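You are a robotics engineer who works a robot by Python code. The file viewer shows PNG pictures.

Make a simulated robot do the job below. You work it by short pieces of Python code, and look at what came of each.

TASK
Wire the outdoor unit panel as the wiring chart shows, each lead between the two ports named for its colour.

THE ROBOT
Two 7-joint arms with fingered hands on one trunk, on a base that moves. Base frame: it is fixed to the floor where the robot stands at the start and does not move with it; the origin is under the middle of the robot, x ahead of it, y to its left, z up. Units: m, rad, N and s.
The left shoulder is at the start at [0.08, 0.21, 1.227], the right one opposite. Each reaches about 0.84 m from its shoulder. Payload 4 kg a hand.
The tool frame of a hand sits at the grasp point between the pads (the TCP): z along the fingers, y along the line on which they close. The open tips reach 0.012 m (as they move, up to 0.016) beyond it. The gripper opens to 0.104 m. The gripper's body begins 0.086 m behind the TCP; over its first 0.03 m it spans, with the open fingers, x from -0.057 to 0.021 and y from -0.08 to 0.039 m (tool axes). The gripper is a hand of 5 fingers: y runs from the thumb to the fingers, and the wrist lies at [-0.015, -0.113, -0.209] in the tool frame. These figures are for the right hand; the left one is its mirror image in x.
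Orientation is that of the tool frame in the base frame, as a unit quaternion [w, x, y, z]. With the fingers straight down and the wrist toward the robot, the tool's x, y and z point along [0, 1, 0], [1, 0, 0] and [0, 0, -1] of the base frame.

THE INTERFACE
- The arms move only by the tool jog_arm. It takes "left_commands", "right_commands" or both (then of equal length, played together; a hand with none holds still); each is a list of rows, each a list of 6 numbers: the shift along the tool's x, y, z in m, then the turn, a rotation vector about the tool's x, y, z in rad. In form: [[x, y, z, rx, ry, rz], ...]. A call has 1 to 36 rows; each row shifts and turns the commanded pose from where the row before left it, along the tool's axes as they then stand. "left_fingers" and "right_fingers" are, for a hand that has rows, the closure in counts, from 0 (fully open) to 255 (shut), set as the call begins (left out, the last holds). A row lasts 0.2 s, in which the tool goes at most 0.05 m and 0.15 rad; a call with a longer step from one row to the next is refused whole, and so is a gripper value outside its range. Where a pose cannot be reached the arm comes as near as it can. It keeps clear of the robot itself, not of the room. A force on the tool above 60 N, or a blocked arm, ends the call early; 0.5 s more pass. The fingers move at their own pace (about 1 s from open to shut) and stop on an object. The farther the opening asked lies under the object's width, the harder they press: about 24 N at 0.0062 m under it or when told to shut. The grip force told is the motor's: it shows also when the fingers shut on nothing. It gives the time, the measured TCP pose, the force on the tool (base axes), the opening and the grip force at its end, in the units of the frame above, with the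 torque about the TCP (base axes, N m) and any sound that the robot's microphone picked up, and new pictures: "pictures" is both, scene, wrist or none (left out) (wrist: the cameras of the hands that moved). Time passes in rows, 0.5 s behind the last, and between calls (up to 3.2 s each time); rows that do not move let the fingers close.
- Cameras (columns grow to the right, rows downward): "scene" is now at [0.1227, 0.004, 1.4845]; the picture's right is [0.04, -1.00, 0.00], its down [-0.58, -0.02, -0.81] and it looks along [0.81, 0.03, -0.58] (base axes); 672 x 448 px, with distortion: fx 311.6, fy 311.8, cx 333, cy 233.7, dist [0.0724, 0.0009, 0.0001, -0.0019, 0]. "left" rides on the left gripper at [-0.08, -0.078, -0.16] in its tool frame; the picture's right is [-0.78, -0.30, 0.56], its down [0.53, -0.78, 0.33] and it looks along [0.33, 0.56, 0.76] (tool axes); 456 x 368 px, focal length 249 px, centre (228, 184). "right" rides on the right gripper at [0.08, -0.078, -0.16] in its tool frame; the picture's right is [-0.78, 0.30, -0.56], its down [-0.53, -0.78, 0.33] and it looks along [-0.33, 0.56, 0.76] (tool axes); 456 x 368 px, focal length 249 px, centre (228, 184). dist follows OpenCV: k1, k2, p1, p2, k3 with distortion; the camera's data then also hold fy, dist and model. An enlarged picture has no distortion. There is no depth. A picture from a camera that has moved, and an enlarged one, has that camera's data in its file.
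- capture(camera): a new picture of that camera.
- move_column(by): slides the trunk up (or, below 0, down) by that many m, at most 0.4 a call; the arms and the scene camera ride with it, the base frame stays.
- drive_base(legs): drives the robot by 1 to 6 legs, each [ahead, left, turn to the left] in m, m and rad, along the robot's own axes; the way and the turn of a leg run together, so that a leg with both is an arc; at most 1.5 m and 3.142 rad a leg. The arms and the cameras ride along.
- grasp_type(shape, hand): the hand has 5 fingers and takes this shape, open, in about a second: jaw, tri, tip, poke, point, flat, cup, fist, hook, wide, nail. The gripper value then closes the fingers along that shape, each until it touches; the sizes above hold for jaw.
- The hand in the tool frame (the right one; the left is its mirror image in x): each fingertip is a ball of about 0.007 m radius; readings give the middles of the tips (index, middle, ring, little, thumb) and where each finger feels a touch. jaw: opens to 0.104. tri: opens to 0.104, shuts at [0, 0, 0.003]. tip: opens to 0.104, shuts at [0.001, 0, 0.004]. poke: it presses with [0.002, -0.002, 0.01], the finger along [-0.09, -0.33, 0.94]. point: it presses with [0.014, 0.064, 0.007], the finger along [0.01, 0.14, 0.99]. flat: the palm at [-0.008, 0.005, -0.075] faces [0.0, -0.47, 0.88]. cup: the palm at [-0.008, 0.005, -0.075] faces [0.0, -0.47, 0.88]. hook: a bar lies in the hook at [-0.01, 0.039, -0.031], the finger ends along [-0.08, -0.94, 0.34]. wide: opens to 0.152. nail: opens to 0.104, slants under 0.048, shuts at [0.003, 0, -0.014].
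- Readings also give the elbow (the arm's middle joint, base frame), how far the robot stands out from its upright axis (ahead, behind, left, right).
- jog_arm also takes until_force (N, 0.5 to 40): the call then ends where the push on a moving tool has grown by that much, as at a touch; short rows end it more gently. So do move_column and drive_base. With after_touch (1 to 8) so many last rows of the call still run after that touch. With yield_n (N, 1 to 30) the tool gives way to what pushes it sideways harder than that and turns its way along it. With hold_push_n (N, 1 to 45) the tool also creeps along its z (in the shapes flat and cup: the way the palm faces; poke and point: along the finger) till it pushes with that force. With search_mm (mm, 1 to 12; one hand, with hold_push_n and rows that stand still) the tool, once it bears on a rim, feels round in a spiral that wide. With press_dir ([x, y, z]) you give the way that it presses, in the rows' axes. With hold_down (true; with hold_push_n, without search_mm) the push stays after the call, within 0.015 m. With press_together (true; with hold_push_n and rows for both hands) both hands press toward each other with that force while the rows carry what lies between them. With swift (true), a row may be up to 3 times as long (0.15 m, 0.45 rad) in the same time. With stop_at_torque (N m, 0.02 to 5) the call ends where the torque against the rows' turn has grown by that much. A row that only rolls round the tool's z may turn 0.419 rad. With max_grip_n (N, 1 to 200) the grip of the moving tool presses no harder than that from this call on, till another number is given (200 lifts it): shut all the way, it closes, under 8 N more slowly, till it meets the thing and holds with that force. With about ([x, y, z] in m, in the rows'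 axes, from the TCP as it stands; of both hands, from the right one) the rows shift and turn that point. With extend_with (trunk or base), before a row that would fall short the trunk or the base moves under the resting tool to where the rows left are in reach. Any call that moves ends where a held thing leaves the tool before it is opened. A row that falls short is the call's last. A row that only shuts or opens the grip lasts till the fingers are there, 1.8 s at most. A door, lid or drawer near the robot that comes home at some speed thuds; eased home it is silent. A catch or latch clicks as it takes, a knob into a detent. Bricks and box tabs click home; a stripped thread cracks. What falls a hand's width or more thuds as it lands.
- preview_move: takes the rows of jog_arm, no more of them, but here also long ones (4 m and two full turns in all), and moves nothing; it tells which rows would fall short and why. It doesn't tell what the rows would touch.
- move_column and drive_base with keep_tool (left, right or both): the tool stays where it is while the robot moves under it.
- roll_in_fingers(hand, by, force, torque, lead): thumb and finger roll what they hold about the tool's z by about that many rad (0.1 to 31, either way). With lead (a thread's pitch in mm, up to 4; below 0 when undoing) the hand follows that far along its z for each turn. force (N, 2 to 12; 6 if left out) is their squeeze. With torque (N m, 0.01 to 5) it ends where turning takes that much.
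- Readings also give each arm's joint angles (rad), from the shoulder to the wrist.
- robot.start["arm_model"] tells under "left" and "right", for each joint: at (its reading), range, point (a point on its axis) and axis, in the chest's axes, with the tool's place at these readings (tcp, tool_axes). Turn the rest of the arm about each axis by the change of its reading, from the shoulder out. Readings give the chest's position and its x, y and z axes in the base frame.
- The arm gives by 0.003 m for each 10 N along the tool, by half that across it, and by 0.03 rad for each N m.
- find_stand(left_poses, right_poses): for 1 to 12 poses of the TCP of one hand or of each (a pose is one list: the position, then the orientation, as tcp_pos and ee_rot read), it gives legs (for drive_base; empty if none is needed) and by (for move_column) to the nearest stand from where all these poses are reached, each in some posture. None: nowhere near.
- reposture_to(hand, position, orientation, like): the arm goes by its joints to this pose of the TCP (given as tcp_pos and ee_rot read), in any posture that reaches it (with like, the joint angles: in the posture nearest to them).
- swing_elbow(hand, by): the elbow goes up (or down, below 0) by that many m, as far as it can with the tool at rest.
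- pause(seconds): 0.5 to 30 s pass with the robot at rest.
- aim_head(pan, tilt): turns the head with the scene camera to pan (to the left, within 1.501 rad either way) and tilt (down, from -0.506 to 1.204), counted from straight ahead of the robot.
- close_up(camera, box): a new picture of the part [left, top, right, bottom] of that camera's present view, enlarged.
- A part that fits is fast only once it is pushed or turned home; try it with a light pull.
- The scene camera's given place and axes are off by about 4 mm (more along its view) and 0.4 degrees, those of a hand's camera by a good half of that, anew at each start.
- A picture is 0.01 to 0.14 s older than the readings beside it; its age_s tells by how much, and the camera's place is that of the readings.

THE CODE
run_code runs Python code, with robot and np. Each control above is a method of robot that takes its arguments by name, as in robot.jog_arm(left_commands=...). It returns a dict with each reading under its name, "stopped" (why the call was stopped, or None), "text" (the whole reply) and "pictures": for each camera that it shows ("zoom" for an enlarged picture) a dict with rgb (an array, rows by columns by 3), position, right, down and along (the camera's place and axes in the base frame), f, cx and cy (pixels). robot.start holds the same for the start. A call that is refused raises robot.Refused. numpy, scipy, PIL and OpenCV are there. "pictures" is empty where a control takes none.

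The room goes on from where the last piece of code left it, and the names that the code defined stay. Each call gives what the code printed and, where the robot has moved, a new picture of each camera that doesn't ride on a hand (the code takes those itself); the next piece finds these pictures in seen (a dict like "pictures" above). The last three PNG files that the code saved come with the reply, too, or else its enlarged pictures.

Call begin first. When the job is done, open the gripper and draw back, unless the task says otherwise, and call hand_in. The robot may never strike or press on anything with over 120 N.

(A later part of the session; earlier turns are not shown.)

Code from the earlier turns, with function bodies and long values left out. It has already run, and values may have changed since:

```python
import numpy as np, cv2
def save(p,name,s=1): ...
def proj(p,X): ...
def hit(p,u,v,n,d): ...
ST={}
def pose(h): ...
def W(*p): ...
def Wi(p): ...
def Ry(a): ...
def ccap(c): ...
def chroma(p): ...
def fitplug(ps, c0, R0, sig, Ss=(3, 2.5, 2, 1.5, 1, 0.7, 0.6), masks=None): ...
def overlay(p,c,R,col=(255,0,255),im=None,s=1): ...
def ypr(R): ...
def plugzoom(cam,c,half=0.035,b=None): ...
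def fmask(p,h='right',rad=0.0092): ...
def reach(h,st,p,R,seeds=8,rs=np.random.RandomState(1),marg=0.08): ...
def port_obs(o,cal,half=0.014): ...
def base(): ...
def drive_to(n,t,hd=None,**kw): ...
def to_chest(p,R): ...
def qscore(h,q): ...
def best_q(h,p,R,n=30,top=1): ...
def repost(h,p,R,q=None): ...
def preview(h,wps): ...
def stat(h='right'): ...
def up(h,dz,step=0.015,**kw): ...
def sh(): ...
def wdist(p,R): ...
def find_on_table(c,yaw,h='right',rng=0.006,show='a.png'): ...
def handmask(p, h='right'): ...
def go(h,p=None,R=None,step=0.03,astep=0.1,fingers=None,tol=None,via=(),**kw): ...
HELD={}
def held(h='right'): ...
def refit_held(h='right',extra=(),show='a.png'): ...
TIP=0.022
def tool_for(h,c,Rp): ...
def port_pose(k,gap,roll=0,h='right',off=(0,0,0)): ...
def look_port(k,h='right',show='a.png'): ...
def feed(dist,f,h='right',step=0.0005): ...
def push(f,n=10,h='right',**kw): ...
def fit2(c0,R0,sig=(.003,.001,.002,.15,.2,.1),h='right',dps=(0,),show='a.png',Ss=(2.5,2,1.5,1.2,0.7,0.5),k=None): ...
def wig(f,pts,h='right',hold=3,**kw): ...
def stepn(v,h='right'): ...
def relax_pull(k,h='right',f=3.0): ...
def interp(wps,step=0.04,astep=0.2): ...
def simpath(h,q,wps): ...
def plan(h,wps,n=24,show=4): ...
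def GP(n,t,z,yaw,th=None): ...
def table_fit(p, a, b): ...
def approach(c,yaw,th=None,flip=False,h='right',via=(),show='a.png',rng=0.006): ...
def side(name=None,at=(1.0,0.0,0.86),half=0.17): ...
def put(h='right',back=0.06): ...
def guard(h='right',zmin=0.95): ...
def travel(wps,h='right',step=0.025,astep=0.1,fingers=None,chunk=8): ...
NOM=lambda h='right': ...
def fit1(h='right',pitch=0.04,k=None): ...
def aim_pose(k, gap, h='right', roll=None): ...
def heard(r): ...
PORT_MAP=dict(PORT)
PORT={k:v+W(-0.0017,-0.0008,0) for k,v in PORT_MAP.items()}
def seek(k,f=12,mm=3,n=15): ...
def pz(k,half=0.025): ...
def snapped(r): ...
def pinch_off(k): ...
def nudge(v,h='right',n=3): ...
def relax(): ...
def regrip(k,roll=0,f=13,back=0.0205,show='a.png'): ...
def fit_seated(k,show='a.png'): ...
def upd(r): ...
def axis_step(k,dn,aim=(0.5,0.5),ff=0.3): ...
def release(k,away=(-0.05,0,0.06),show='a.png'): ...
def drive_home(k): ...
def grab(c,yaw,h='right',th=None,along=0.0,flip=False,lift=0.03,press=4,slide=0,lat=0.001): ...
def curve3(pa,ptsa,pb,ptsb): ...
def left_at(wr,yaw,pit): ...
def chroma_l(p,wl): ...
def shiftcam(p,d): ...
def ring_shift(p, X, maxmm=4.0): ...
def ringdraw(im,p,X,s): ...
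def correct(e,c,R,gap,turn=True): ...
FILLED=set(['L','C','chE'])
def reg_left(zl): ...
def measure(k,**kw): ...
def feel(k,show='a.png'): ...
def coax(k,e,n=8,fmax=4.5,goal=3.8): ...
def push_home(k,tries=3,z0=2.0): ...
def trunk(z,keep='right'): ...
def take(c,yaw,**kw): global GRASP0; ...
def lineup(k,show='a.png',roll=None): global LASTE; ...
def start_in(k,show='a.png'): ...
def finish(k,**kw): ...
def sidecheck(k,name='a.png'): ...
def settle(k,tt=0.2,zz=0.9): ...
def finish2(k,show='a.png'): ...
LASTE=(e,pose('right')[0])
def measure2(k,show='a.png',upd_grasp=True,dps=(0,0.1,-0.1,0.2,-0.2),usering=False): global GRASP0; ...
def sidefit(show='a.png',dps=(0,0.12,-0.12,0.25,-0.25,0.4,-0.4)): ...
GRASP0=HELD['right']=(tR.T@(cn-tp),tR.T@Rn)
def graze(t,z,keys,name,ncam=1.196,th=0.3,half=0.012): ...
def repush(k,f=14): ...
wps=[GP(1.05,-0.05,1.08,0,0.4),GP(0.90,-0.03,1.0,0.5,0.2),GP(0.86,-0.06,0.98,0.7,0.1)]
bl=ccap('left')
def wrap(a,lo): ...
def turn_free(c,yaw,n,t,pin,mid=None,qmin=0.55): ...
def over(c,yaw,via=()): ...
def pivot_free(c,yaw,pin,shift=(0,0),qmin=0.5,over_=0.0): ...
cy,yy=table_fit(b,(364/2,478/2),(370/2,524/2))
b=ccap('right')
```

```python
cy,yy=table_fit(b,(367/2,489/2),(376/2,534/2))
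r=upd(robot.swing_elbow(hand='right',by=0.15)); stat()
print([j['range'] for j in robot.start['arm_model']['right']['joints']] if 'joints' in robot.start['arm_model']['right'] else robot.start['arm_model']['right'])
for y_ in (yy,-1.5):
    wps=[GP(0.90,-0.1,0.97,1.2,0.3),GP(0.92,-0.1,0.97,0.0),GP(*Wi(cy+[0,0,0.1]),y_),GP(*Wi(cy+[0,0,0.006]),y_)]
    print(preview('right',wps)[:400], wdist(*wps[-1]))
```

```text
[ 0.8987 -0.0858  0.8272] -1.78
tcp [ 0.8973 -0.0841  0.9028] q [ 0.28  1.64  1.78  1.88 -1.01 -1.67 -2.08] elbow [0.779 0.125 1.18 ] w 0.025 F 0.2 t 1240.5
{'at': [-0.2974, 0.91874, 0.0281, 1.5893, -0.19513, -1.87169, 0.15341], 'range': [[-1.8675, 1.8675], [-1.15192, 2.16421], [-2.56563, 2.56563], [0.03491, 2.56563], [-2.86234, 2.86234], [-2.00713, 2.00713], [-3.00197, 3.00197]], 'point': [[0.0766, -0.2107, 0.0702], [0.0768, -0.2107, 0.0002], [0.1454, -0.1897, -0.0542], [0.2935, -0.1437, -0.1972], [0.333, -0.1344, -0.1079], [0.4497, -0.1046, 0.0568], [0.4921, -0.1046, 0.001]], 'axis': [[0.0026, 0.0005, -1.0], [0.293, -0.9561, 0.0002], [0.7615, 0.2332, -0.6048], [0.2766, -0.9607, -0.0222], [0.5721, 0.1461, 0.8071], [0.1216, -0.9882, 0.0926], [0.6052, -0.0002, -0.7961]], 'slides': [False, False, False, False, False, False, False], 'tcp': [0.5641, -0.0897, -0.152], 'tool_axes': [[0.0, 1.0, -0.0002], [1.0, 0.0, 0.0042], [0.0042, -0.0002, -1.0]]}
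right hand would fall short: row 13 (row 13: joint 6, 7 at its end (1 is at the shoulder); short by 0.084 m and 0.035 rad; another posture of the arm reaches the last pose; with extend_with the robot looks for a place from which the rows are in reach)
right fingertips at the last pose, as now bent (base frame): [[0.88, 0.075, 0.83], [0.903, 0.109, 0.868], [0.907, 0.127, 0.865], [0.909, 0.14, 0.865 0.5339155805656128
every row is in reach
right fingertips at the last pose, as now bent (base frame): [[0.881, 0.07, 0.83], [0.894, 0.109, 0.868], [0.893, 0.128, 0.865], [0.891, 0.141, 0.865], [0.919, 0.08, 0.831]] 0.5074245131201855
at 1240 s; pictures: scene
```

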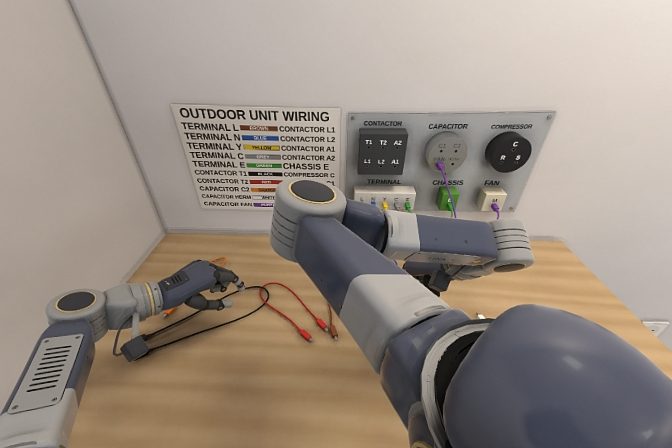

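```python
r=pivot_free(cy,yy,-0.6,shift=(0.04,0.01))
b=ccap('right'); save(b,'a.png',2); stat()
```

```text
travel: err 0.0028 0.006 lowest elbow 1.1979
fit [ 0.8989 -0.0868  0.8271] yaw -1.821 q 0.92
off target right 0.0032 0.003
fit [ 0.8984 -0.0858  0.8272] yaw -1.832 q 0.65
touch at [ 0.8999 -0.0869  0.8329] aim [ 0.8993 -0.086   0.833 ]
z 0.8329 w 0.0055 in hand [ 0.0007 -0.0011  0.0057] Fz 0.2
travel: err 0.0008 0.009 lowest elbow 1.1023
put at [ 0.9603 -0.0646  0.8272] yaw -0.61 z 0.8334
tcp [ 0.9611 -0.0654  0.9034] q [ 0.34  1.48  1.62  1.53 -0.91 -1.81 -2.  ] elbow [0.787 0.108 1.131] w 0.0273 F 0.0 t 1263.2
at 1263 s; pictures: scene, c.png, a.png
```

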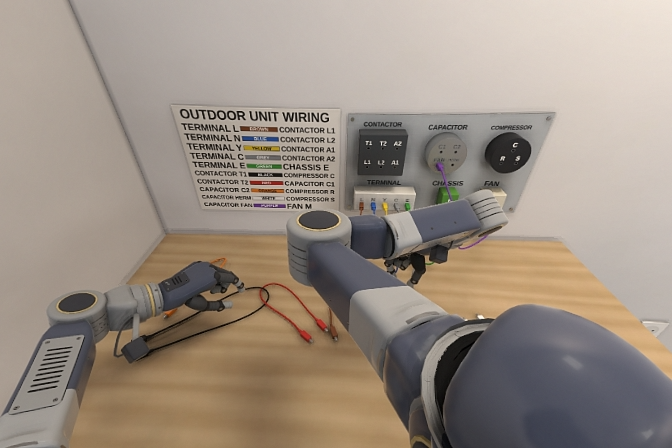

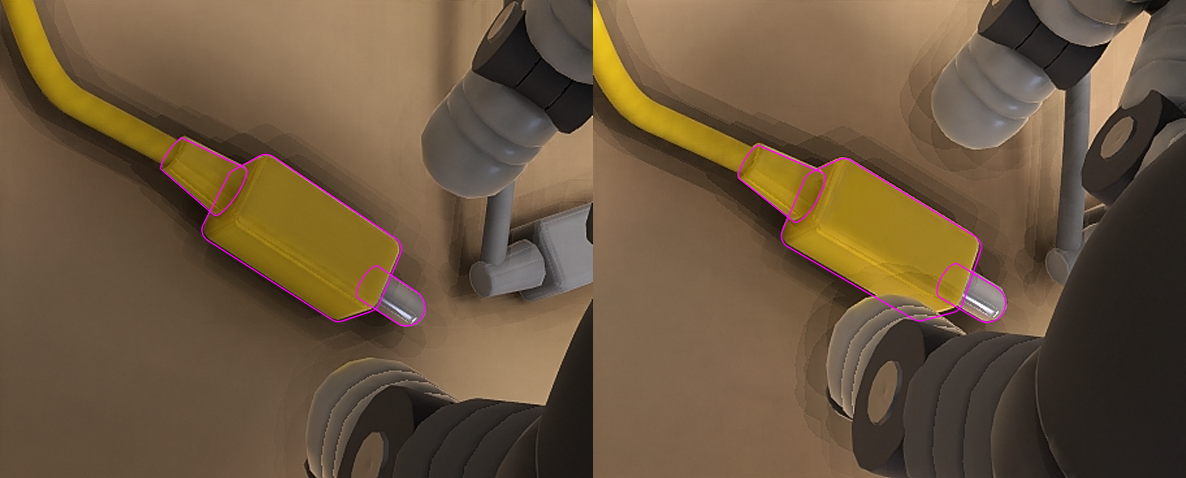

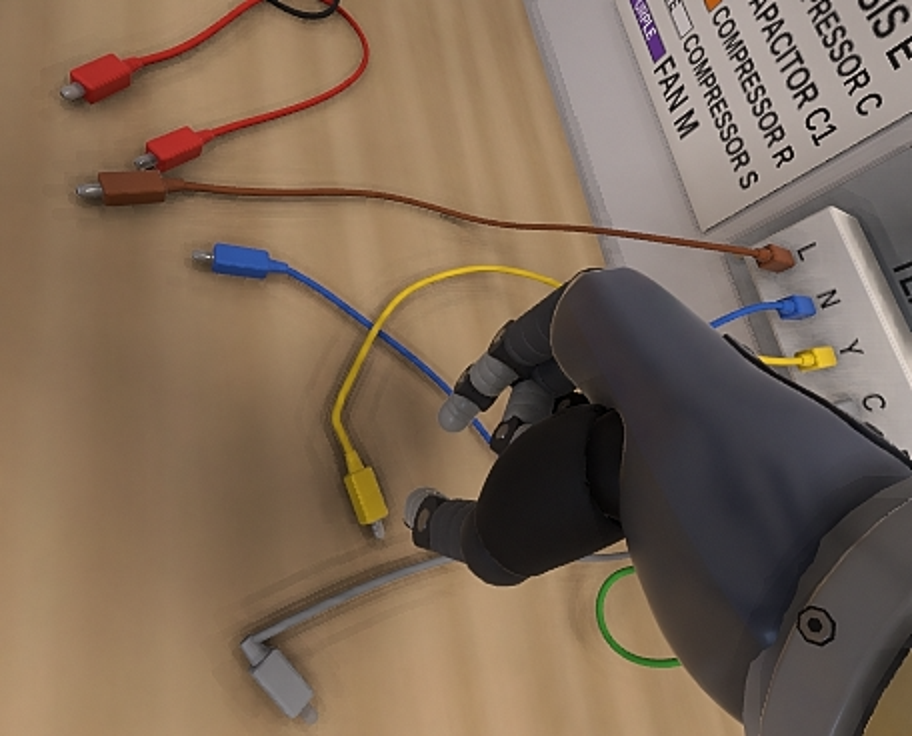

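```python
cy,yy=table_fit(b,(366/2,495/2),(381/2,540/2))
r=over(cy,yy,via=[GP(0.94,-0.07,0.98,1.2,0.3),GP(0.93,-0.08,0.98,0.0)]); stat()
if r: c,yaw,q=r
bl=ccap('left'); save(bl,'b.png',1.2)
```

```text
[ 0.9621 -0.0689  0.8272] -1.35
travel: err 0.0017 0.013 lowest elbow 1.1025
fit [ 0.9619 -0.0685  0.8272] yaw -1.358 q 0.89
fit [ 0.9619 -0.0691  0.8272] yaw -1.35 q 0.8
tcp [ 0.9641 -0.0669  0.8477] q [ 0.18  1.3   1.57  0.71 -2.09 -1.84  2.96] elbow [0.751 0.142 1.075] w 0.0273 F 0.0 t 1276.4
at 1276 s; pictures: scene, a.png, b.png
```

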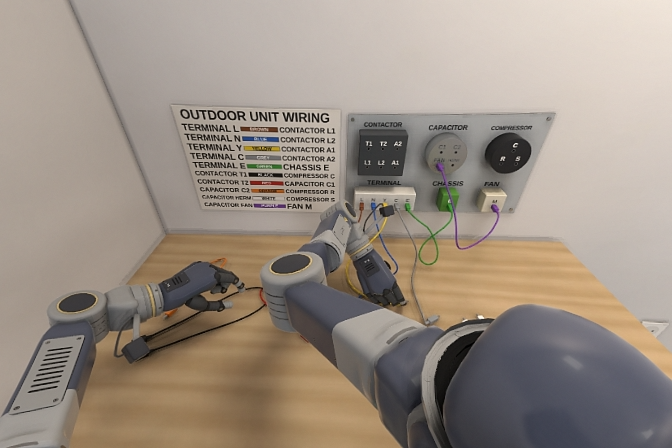

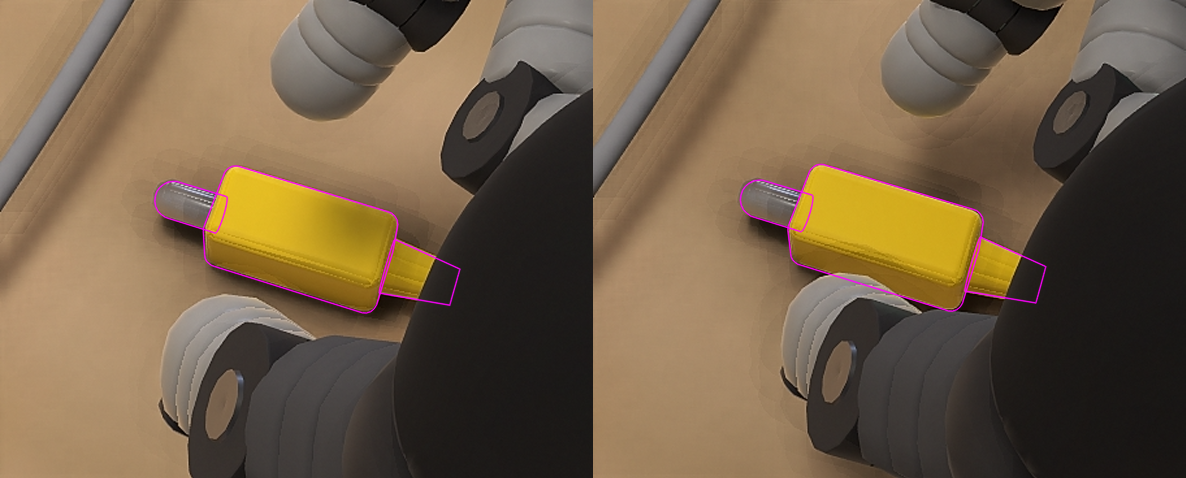

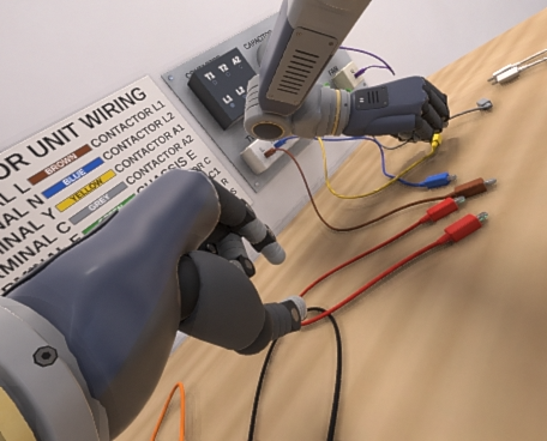

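```python
k='A1'
ok=take(c,yaw,lift=0.02)
if ok:
    ok=travel([GP(0.97,-0.07,0.90,-0.8),GP(1.0,-0.06,0.98,0.0)],step=0.012,astep=0.07)
    r=upd(robot.move_column(by=0.05))
    ok=travel([GP(1.07,-0.04,1.06,0.5)],step=0.012,astep=0.07); stat()
    Hn,z,zl=sidefit(dps=(0,0.12,-0.12)); print(GRASP0[0]*1000)
    bl=ccap('left'); save(bl,'b.png',1.5)
```

```text
touch at [ 0.9606 -0.0652  0.8326] aim [ 0.9598 -0.0644  0.833 ]
z 0.8318 w 0.0152 in hand [ 0.0023 -0.0011  0.0071] Fz 1.5
travel: err 0.0014 0.008 lowest elbow 1.0711
travel: err 0.0014 0.008 lowest elbow 1.2526
tcp [ 1.0701 -0.0409  1.0611] q [-0.14  1.74  1.63  1.65 -1.41 -0.7   0.39] elbow [0.686 0.21  1.253] w 0.0124 F 11.4 t 1293.3
held [ 3.7  0.4 10.5] ypr [0.473 0.011 0.001] q 0.55
held [ 3.7  0.4 10.5] ypr [0.473 0.011 0.   ] q 0.55
held [ 3.7  0.4 10.5] ypr [0.473 0.011 0.002] q 0.56
held [ 3.7  0.4 10.6] ypr [ 0.473  0.01  -0.037] q 0.59
[ 2.2981 -1.15    7.0685]
at 1293 s; pictures: scene, a.png, b.png
```

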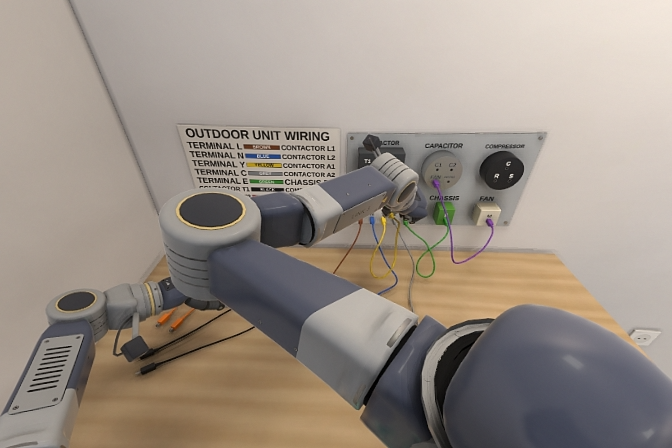

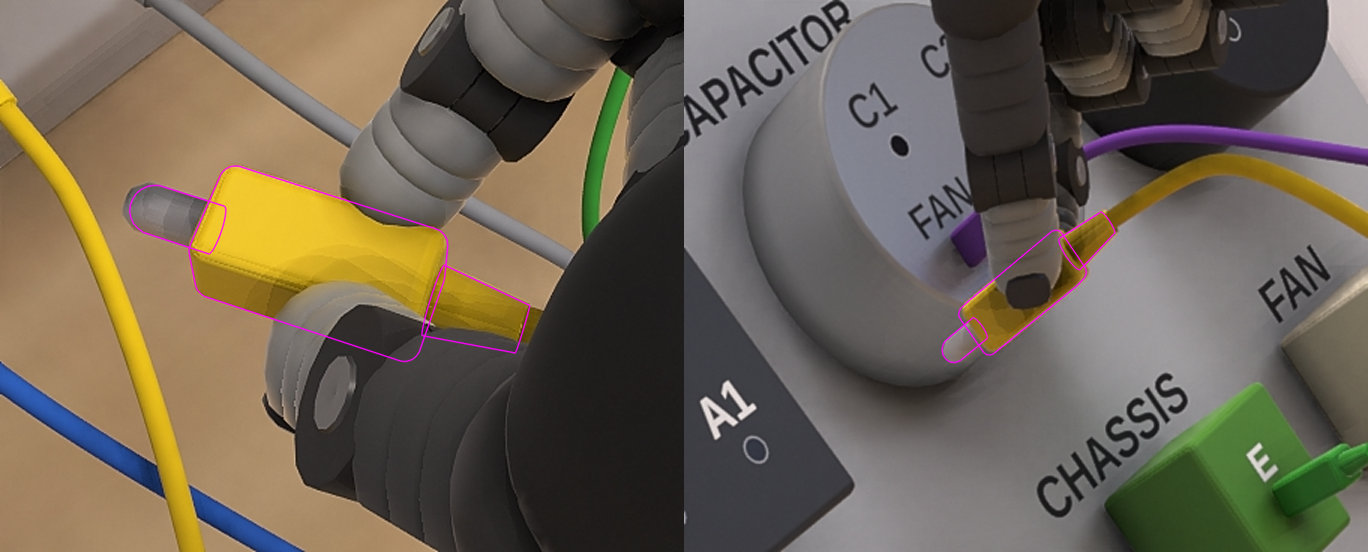

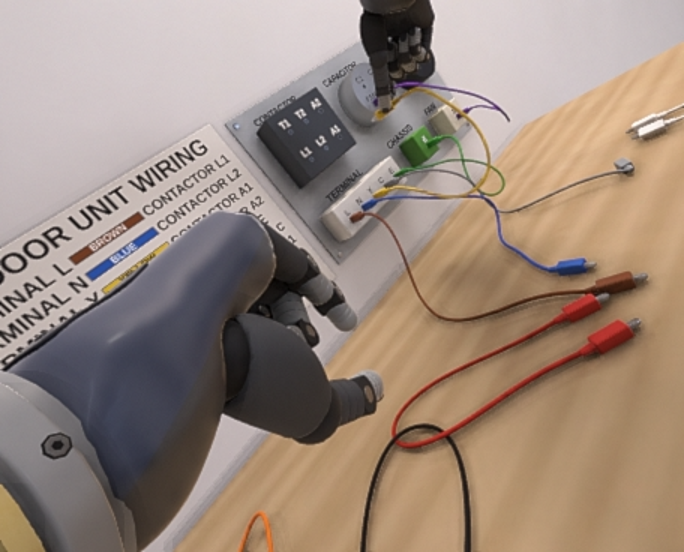

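```python
ft=np.array(ST['right_fingertips']); print(ft[0],ft[4],ST['right_gripper_width'])
tp,tR=pose('right'); cc=tp+tR@Hn[0]; Rp=tR@Hn[1]; print('tips in plug frame',[(Rp.T@(tp+tR@ft[i]-cc)*1000).round(1) for i in (0,4)])
GRASP0=HELD['right']=Hn
ok=travel([GP(1.10,-0.06,1.085,0),aim_pose(k,0.04)],step=0.012,astep=0.07)
e=lineup(k,show='b.png'); sidecheck(k); print(pinch_off(k))
```

```text
[0.0016 0.0105 0.0027] [ 0.0004 -0.011   0.0012] 0.0124
tips in plug frame [array([ -5.9, -10.4,   5.2]), array([-8.1, 11. ,  6.5])]
travel: err 0.0015 0.006 lowest elbow 1.201
held [ 4.7  1.5 11.2] tip-hole [-11.4  -0.2   2.1] yaw,pitch [ 0.01  -0.004] q 0.53 ring [ 0.3 -0.2  0. ] 0.49 left [6.  1.2] 5 g 10.4
held [ 3.7  0.3 10.6] tip-hole [-4.7 -0.3  0.1] yaw,pitch [ 0.011 -0.004] q 0.55 ring [0.2 1.3 0. ] 0.42 left [6.2 1. ] 5 g 11.5
[-32.3893   1.5038   5.8398]
at 1299 s; pictures: scene, b.png, a.png
```

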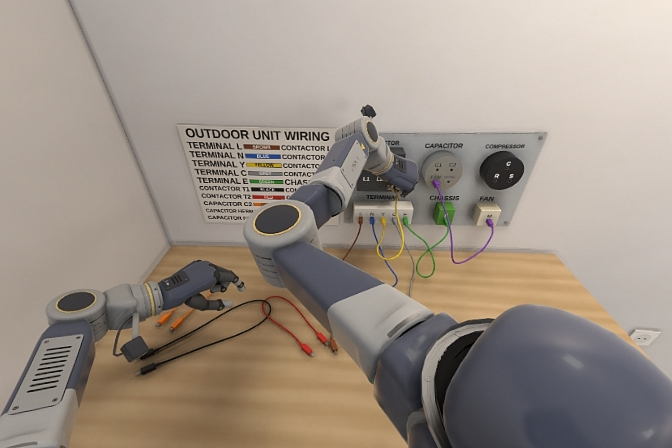

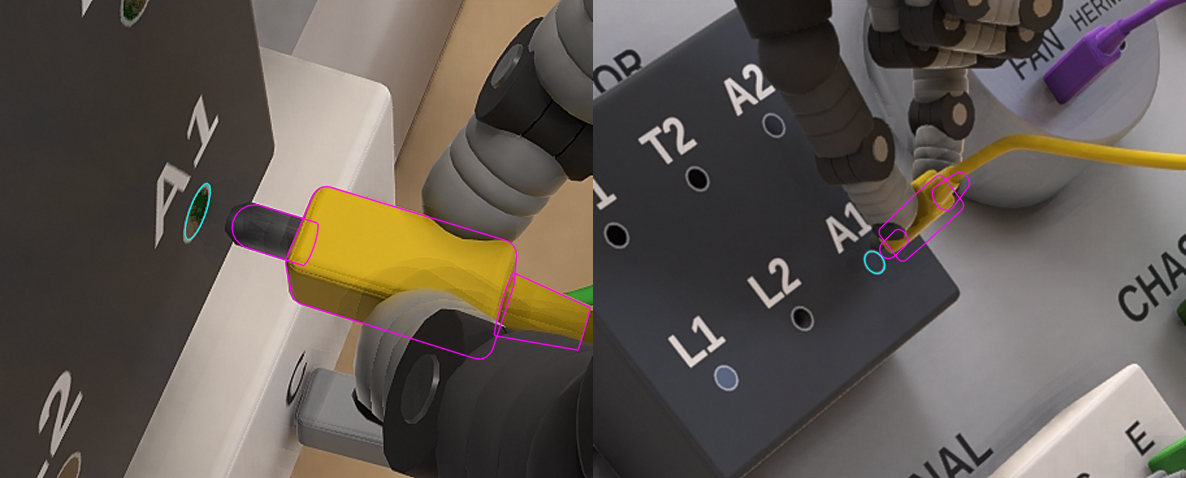

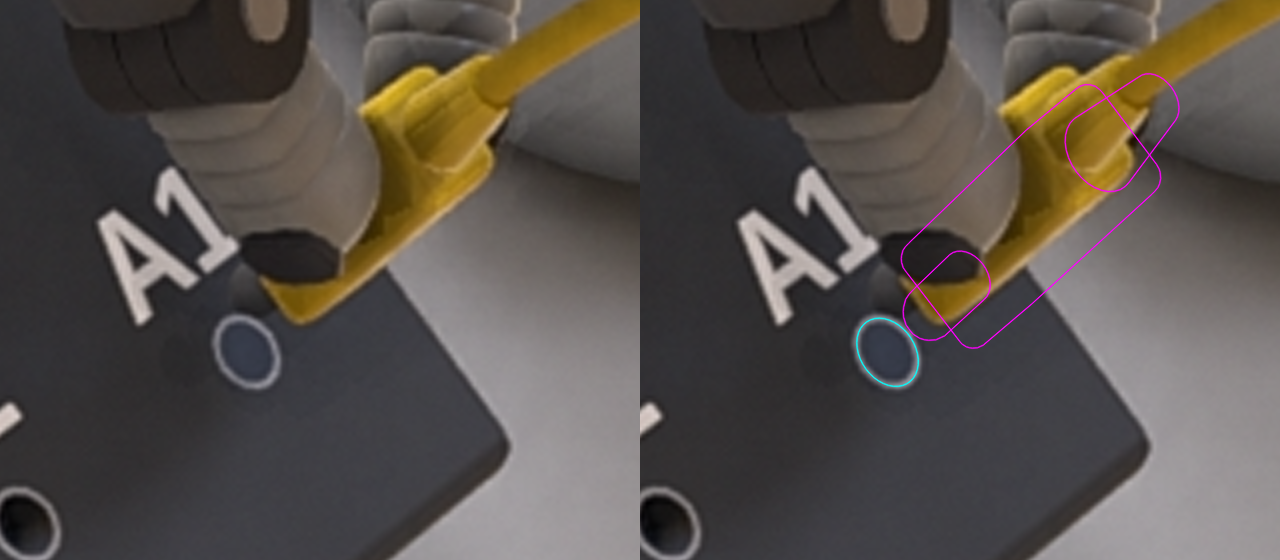

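```python
def measure2(k,show='a.png',upd_grasp=True,dps=(0,0.1,-0.1),dzs=(0,0.002,-0.002,0.004)):
    global GRASP0,LASTE
    h='right'; tp,tR=pose(h); c0,R0=held(h)
    mid=(c0+PORT[k])/2; z=plugzoom(h,mid,0.03); zl=plugzoom('left',mid,0.03)
    m=fmask(z,h,0.0078)|handmask(z); ml=fmask(zl,h,0.0088)
    d,s=ring_shift(z,PORT[k],3.0); dl,nl=reg_left(zl)
    if nl<2:
        d2,sl=ring_shift(zl,PORT_MAP[k],3.0)
        if sl>0.4: dl=d2; nl=-1
    z['chr']=chroma_l(z,0.05); zl2=shiftcam(zl,dl); zl2['chr']=chroma_l(zl2,0.12)
    # the left view is tied to the map, the right to the aim: bring them together
    zl2=dict(zl2); zl2['position']=zl2['position']+(PORT[k]-PORT_MAP[k])
    z2=shiftcam(z,d if s>0.2 else [0,0]); z2['chr']=z['chr']
    X=hit(z,*proj(z2,PORT[k]),[0,0,1],PORT[k][2]); zl2['position']=zl2['position']+(X-PORT[k])
    fs=[]
    for dz in dzs:
      for dt in (0,-0.0015,0.0015):
        for dp in dps:
            fs.append(fitplug([z,zl2],c0+W(0,dt,dz),R0@Ry(dp),[.003,.002,.002,.08,.08,.2],Ss=(2.5,2,1.2,0.7,0.5),masks=[m,ml]))
    fs.sort(key=lambda f:-f[2])
    for c,R,q in fs[:3][::-1]:
        tip=c+R[:,0]*TIP; e=(Wi(tip)-Wi(X))*1000
        print('held',(tR.T@(c-tp)*1000).round(1),'tip-hole',e.round(1),'ypr',ypr(R).round(3),'q',round(q,2),'left reg',np.round(dl,1),nl)
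    if upd_grasp: HELD[h]=(tR.T@(c-tp),tR.T@R); GRASP0=HELD[h]
    LASTE=(e,tp)
    if show: save(np.concatenate([ringdraw(overlay(z,c,R,s=1.5),z,X,1.5),ringdraw(overlay(zl2,c,R,s=1.5),zl2,X,1.5)],1),show)
    return e,c,R
e,c,R=measure2(k,show='b.png'); correct(e,c,R,0.004); e,c,R=measure2(k); print(pinch_off(k))
```

```text
held [ 4.9 -1.2  7.3] tip-hole [-5.5  1.3  4.1] ypr [ 0.022  0.024 -0.056] q 0.46 left reg [6.2 1. ] 5
held [ 4.9 -1.2  7.3] tip-hole [-5.5  1.4  4.3] ypr [ 0.025  0.031 -0.06 ] q 0.46 left reg [6.2 1. ] 5
held [ 4.9 -1.2  7.4] tip-hole [-5.5  1.3  4.2] ypr [ 0.024  0.031 -0.071] q 0.47 left reg [6.2 1. ] 5
held [ 5.5 -0.8  8.9] tip-hole [-4.4  0.5  0. ] ypr [ 0.006  0.002 -0.072] q 0.5 left reg [6.2 1.3] 4
held [ 5.5 -0.8  8.9] tip-hole [-4.4  0.5  0. ] ypr [ 0.006  0.002 -0.071] q 0.51 left reg [6.2 1.3] 4
held [ 5.5 -0.8  8.9] tip-hole [-4.4  0.5 -0. ] ypr [ 0.004 -0.001 -0.068] q 0.53 left reg [6.2 1.3] 4
[-32.6475   1.294    3.4559]
at 1300 s; pictures: scene, b.png, a.png
```

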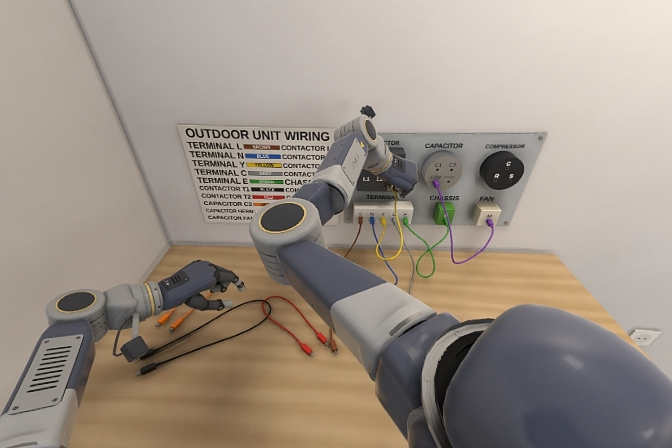

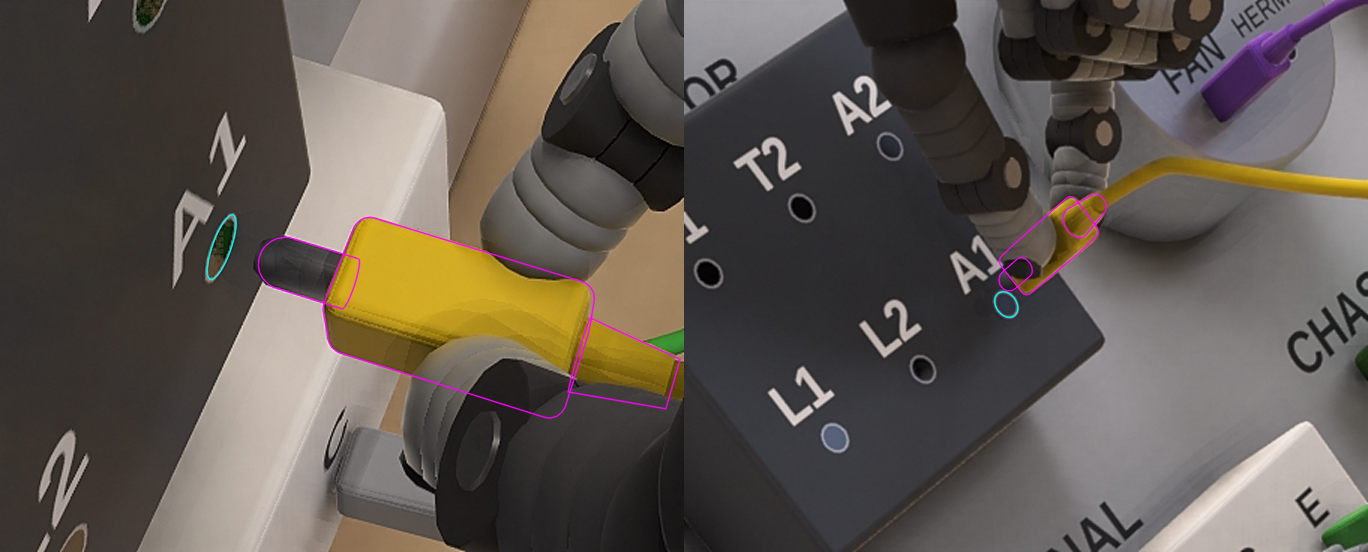

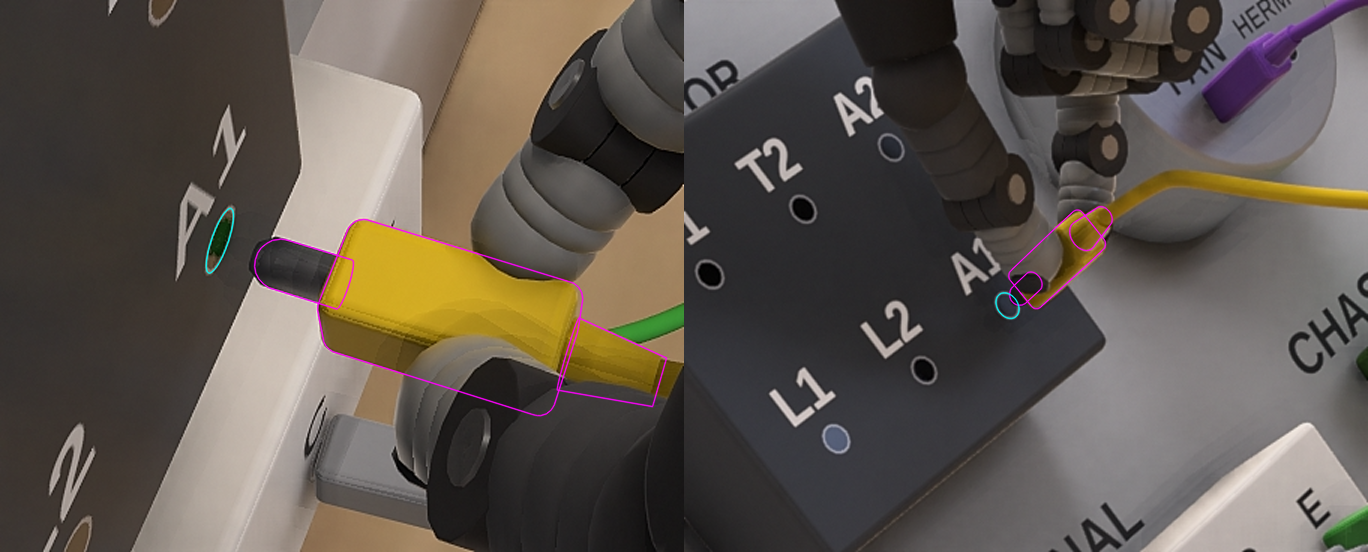

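```python
def finish2(k,show='a.png',z0=2.0):
    ok=push_home(k,z0=z0)
    if ok:
        settle(k,zz=z0-1.1); release(k,show=show); FILLED.add(k)
    else:
        save(np.concatenate([pz(k)['rgb'],plugzoom('left',PORT[k],0.03)['rgb']],1),show,1.3)
    print(k,'snap',ok); return ok
nudge((0,0,0.0007))
e=start_in(k,show='b.png')
if e[0]>1.6: finish2(k,z0=3.2)
```

```text
first touch: tip by arm [ 3.9  0.4 -2.1] F [-0.4  0.7  0. ] pinch [-24.6   1.9   0.8]
held [4.3 0.2 8.1] tip-hole [ 1.8 -1.  -2. ] yaw,pitch [-0.035  0.001] q 0.55 ring [0.8 0.6 0. ] 0.45 left [6.3 1.1] 3 g 15.3
  tip [ 2.7 -0.5 -2.3] F [ 0.2 -0.1  0. ] g 10.3
  tip [ 3.  -0.6 -2.2] F [-1.7 -0.5  0.3] g 10.9
  tip [ 3.  -1.  -0.4] F [-3.2 -0.2  0.2] g 24.2
  tip [ 3.3 -1.   0. ] F [-4.  -0.4  0.3] g 23.8
  tip [ 3.3 -1.   0. ] F [-3.8 -0.3  0.4] g 24.1
  tip [ 2.2 -0.5  0.2] F [-4.8 -0.6  0.5] g 24.2
  tip [ 3.3 -2.   1.4] F [-4.8 -0.2  0.3] g 24.3
held [ 3.2 -2.3  7.7] tip-hole [2.3 0.4 1.2] yaw,pitch [ 0.013 -0.005] q 0.54 ring [-0.4  1.1  0. ] 0.47 left [6.2 1.1] 3 g 24.3
moved [ 2.4758  1.8896 -1.4   ] F [-10.1408  -2.1295   2.    ] [-10.5295  -1.5815   1.63  ] w 0.008 24.2
  pinch [-22.5   1.8   2.2]
>> 1316.5 heard: snap
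moved [ 4.6323  0.8899 -0.4   ] F [-9.006 -0.912  2.3  ] [-9.9553 -1.5533  1.48  ] w 0.008 23.5
['heard: snap']
  pinch [-17.8   2.9   2. ]
moved [ 1.1024 -2.3334  0.2   ] F [-11.4766   1.1608   2.    ] [-12.0194   0.0699   2.32  ] w 0.0081 24.0
  settle pinch [-16.7   0.6   2.3]
A1 snap True
at 1325 s; pictures: scene, b.png, a.png
```

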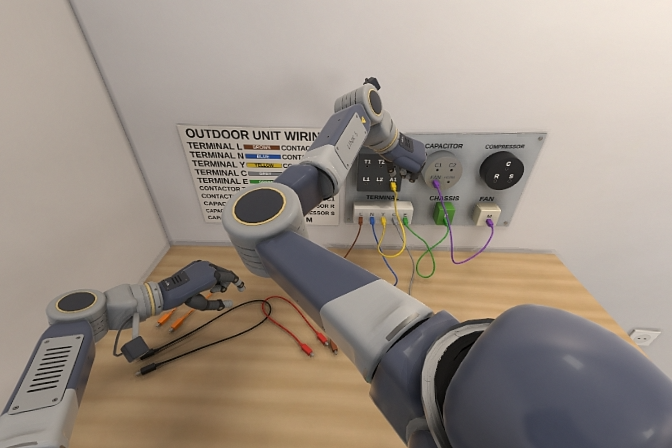

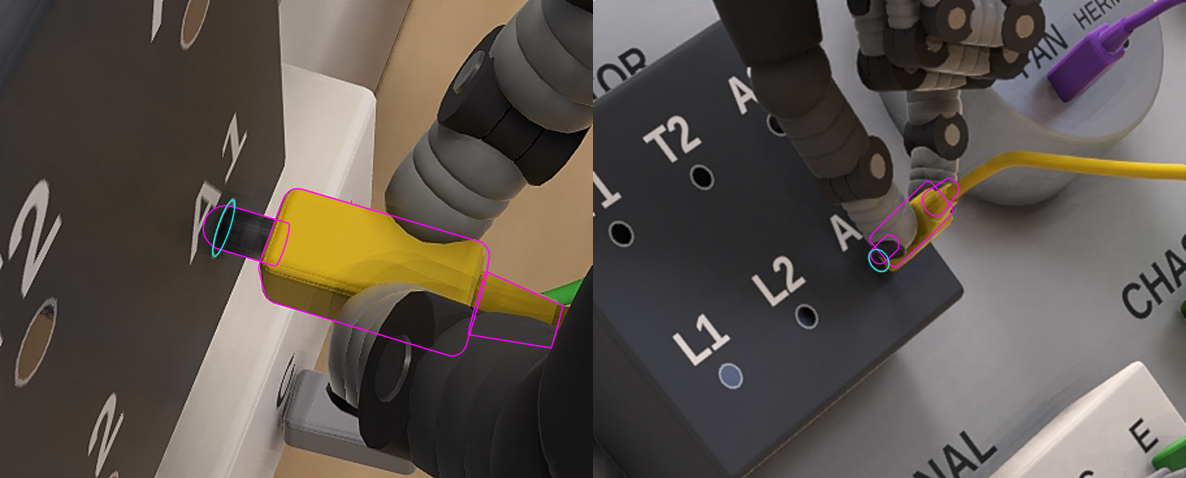

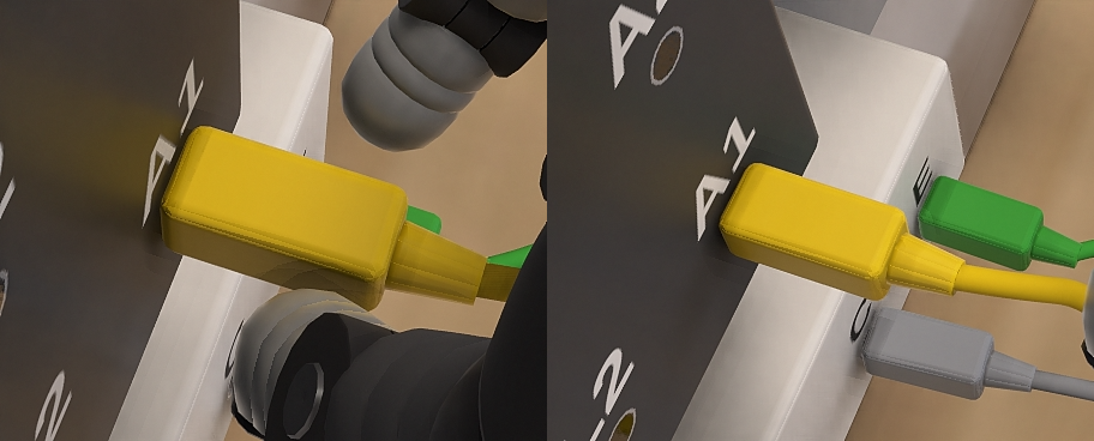

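```python
travel([GP(1.02,-0.03,1.14,0,0.4),GP(0.92,0.02,1.02,0.0,0.1)])
trunk(1.16,keep='both'); stat()
b=ccap('right'); save(b,'a.png',2)
print(preview('right',[GP(0.913,0.055,0.9,-0.09,0),GP(0.913,0.055,0.835,-0.09,0),GP(0.95,0.04,0.84,-1.0,0),GP(0.96,0.04,0.84,-2.0,0)])[:300])
print(preview('right',[GP(0.913,0.055,0.95,1.5,0),GP(0.913,0.055,0.92,3.05,0),GP(0.913,0.055,0.835,3.05,0),GP(0.96,0.04,0.84,1.0,0)])[:300])
```

```text
travel: err 0.0038 0.008 lowest elbow 1.1862
chest z 1.1595 left z 0.9683
tcp [0.9163 0.0214 1.0214] q [-0.45  1.62  1.37  1.57 -2.18 -1.45  1.23] elbow [0.606 0.254 1.17 ] w 0.0208 F 0.1 t 1329.0
right hand would fall short: row 8, 9 (row 8: joint 6, 7 at its end (1 is at the shoulder); short by 0.001 m and 0.07 rad; another posture of the arm reaches the last pose; with extend_with the robot looks for a place from which the rows are in reach)
right fingertips at the last pose, as now bent (
every row is in reach
right fingertips at the last pose, as now bent (base frame): [[0.954, 0.203, 0.834], [0.933, 0.202, 0.885], [0.923, 0.189, 0.894], [0.917, 0.179, 0.9], [0.922, 0.216, 0.835]]
at 1329 s; pictures: scene, a.png
```

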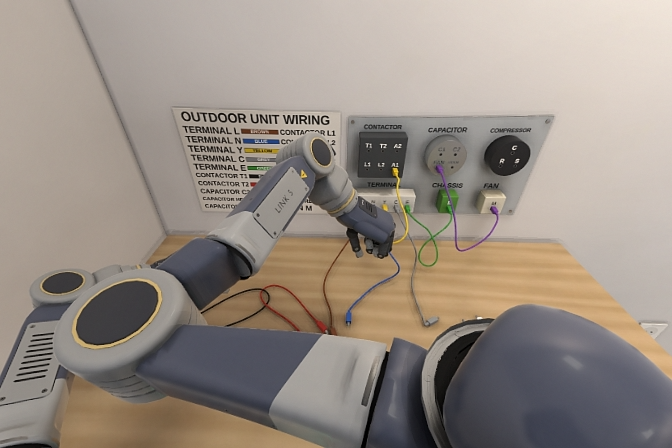

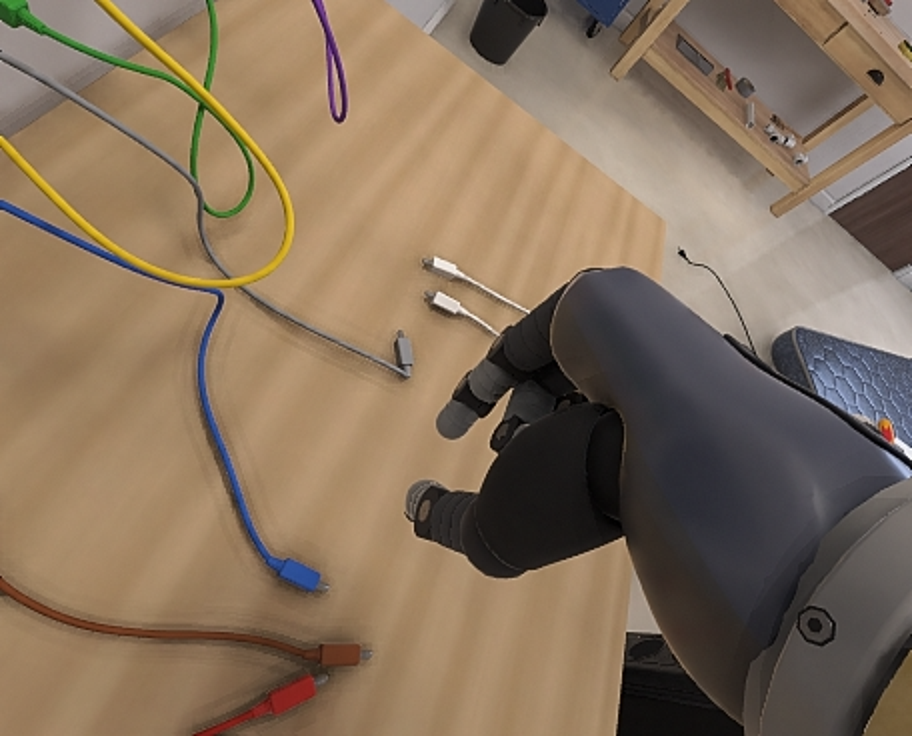

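```python
def pivot2(c,yaw,pin,shift=(0,0),flip=False,qmin=0.5,via=(),along=0.0):
    f=np.pi if flip else 0
    wps=list(via)+[GP(*Wi(c+[0,0,0.08]),yaw+f,0)]
    tx=preview('right',wps+[GP(*Wi(c+[0,0,0.01]),yaw+f,0),GP(*Wi(c+[0,0,0.01]),(yaw+pin)/2+f,0),GP(*Wi(c+[0,0,0.01]),pin+f,0)])
    if not tx.startswith('every'): print(tx); return None
    travel(wps); y0=yaw
    c,yaw,q=approach(c,yaw,0,flip,show='c.png'); yaw=wrap(yaw,y0-np.pi)
    if q<qmin: print('poor fit'); return None
    if not grab(c,yaw,th=0,flip=flip,press=0,lift=0.006,along=along): return None
    cw=Wi(c)[:2]; D=lambda y:np.array([np.cos(y),np.sin(y)]); B=cw-0.024*D(yaw); wps=[]
    for s in (0.25,0.5,0.75,1):
        y=yaw+s*(pin-yaw); x=B+s*np.array(shift)+(0.024+along)*D(y); wps.append(GP(x[0],x[1],0.841,y+f,0))
    if not travel(wps,step=0.012,astep=0.09,chunk=10): return None
    return put(back=0.07)
cb,yb=table_fit(b,(299/2,575/2),(328/2,589/2)); yb=wrap(yb,0)
r=pivot2(cb,yb,0.8,shift=(0.04,-0.01),via=[GP(0.913,0.055,0.97,1.5,0)])
b=ccap('right'); save(b,'a.png',2); stat()
```

```text
[0.9145 0.0546 0.8272] 3.11
right hand would fall short: row 16 (row 16: the arm would meet the robot's body; short by 0.001 m and 0.122 rad; another posture of the arm reaches the last pose; with extend_with the robot looks for a place from which the rows are in reach)
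right fingertips at the last pose, as now bent (base frame): [[0.905, 0.207, 0.831], [0.884, 0.21, 0.882], [0.872, 0.199, 0.891], [0.864, 0.19, 0.897], [0.877, 0.226, 0.832]]
tcp [0.9163 0.0214 1.0214] q [-0.45  1.62  1.37  1.57 -2.18 -1.45  1.23] elbow [0.606 0.254 1.17 ] w 0.0208 F 0.1 t 1329.0
at 1329 s; pictures: scene, a.png
```

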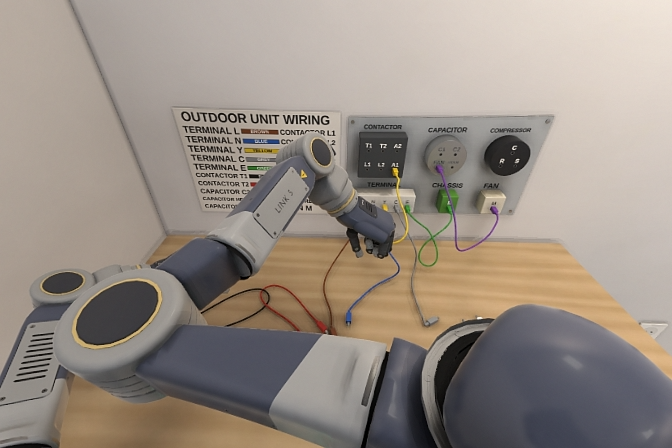

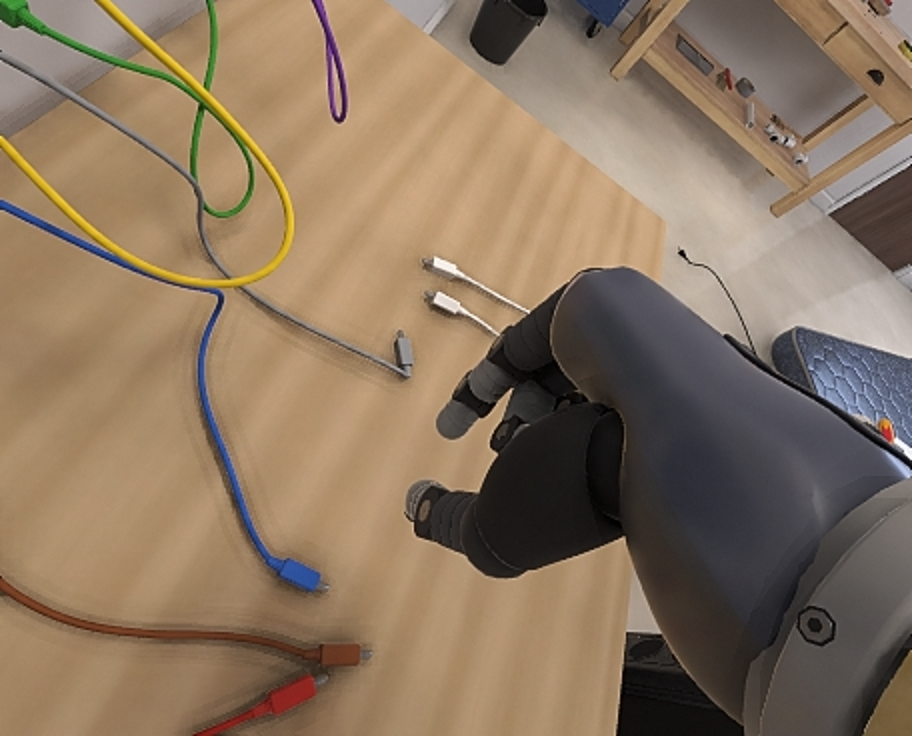

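```python
def pivot2(c,yaw,pin,shift=(0,0),flip=False,qmin=0.5,via=(),along=0.0):
    f=np.pi if flip else 0; D=lambda y:np.array([np.cos(y),np.sin(y)])
    def arc(c,yaw):
        cw=Wi(c)[:2]; B=cw-0.024*D(yaw); wps=[]
        for s in (0.25,0.5,0.75,1):
            y=yaw+s*(pin-yaw); x=B+s*np.array(shift)+(0.024+along)*D(y); wps.append(GP(x[0],x[1],0.841,y+f,0))
        return wps
    wps=list(via)+[GP(*Wi(c+[0,0,0.08]),yaw+f,0)]
    tx=preview('right',wps+[GP(*Wi(c+[0,0,0.01]),yaw+f,0)]+arc(c,yaw))
    if not tx.startswith('every'): print(tx); return None
    travel(wps); y0=yaw
    c,yaw,q=approach(c,yaw,0,flip,show='c.png'); yaw=wrap(yaw,y0-np.pi)
    if q<qmin: print('poor fit'); return None
    if not grab(c,yaw,th=0,flip=flip,press=0,lift=0.006,along=along): return None
    if not travel(arc(c,yaw),step=0.012,astep=0.09,chunk=10): return None
    return put(back=0.07)
r=pivot2(cb,yb,1.0,shift=(0.04,-0.01),via=[GP(0.913,0.055,0.97,1.5,0)])
b=ccap('right'); save(b,'a.png',2); stat()
```

```text
travel: err 0.0034 0.008 lowest elbow 1.1896
fit [0.9156 0.056  0.8271] yaw 3.095 q 0.96
fit [0.9156 0.0562 0.8271] yaw 3.095 q 0.87
touch at [0.9165 0.0571 0.8329] aim [0.9156 0.0572 0.833 ]
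z 0.833 w 0.0055 in hand [0.0006 0.0007 0.0058] Fz 2.9
travel: err 0.0014 0.007 lowest elbow 1.1794
put at [0.9924 0.0638 0.8272] yaw 1.0 z 0.8329
STOPPED: stopped in row 3 (right hand): the held thing left the tool; the commanded pose is now the measured one
tcp [0.9924 0.0657 0.8451] q [-0.34  1.6   1.98  1.53 -1.84 -0.53  0.32] elbow [0.641 0.24  1.176] w 0.021 F 0.1 t 1359.8
at 1360 s; pictures: scene, c.png, a.png
```

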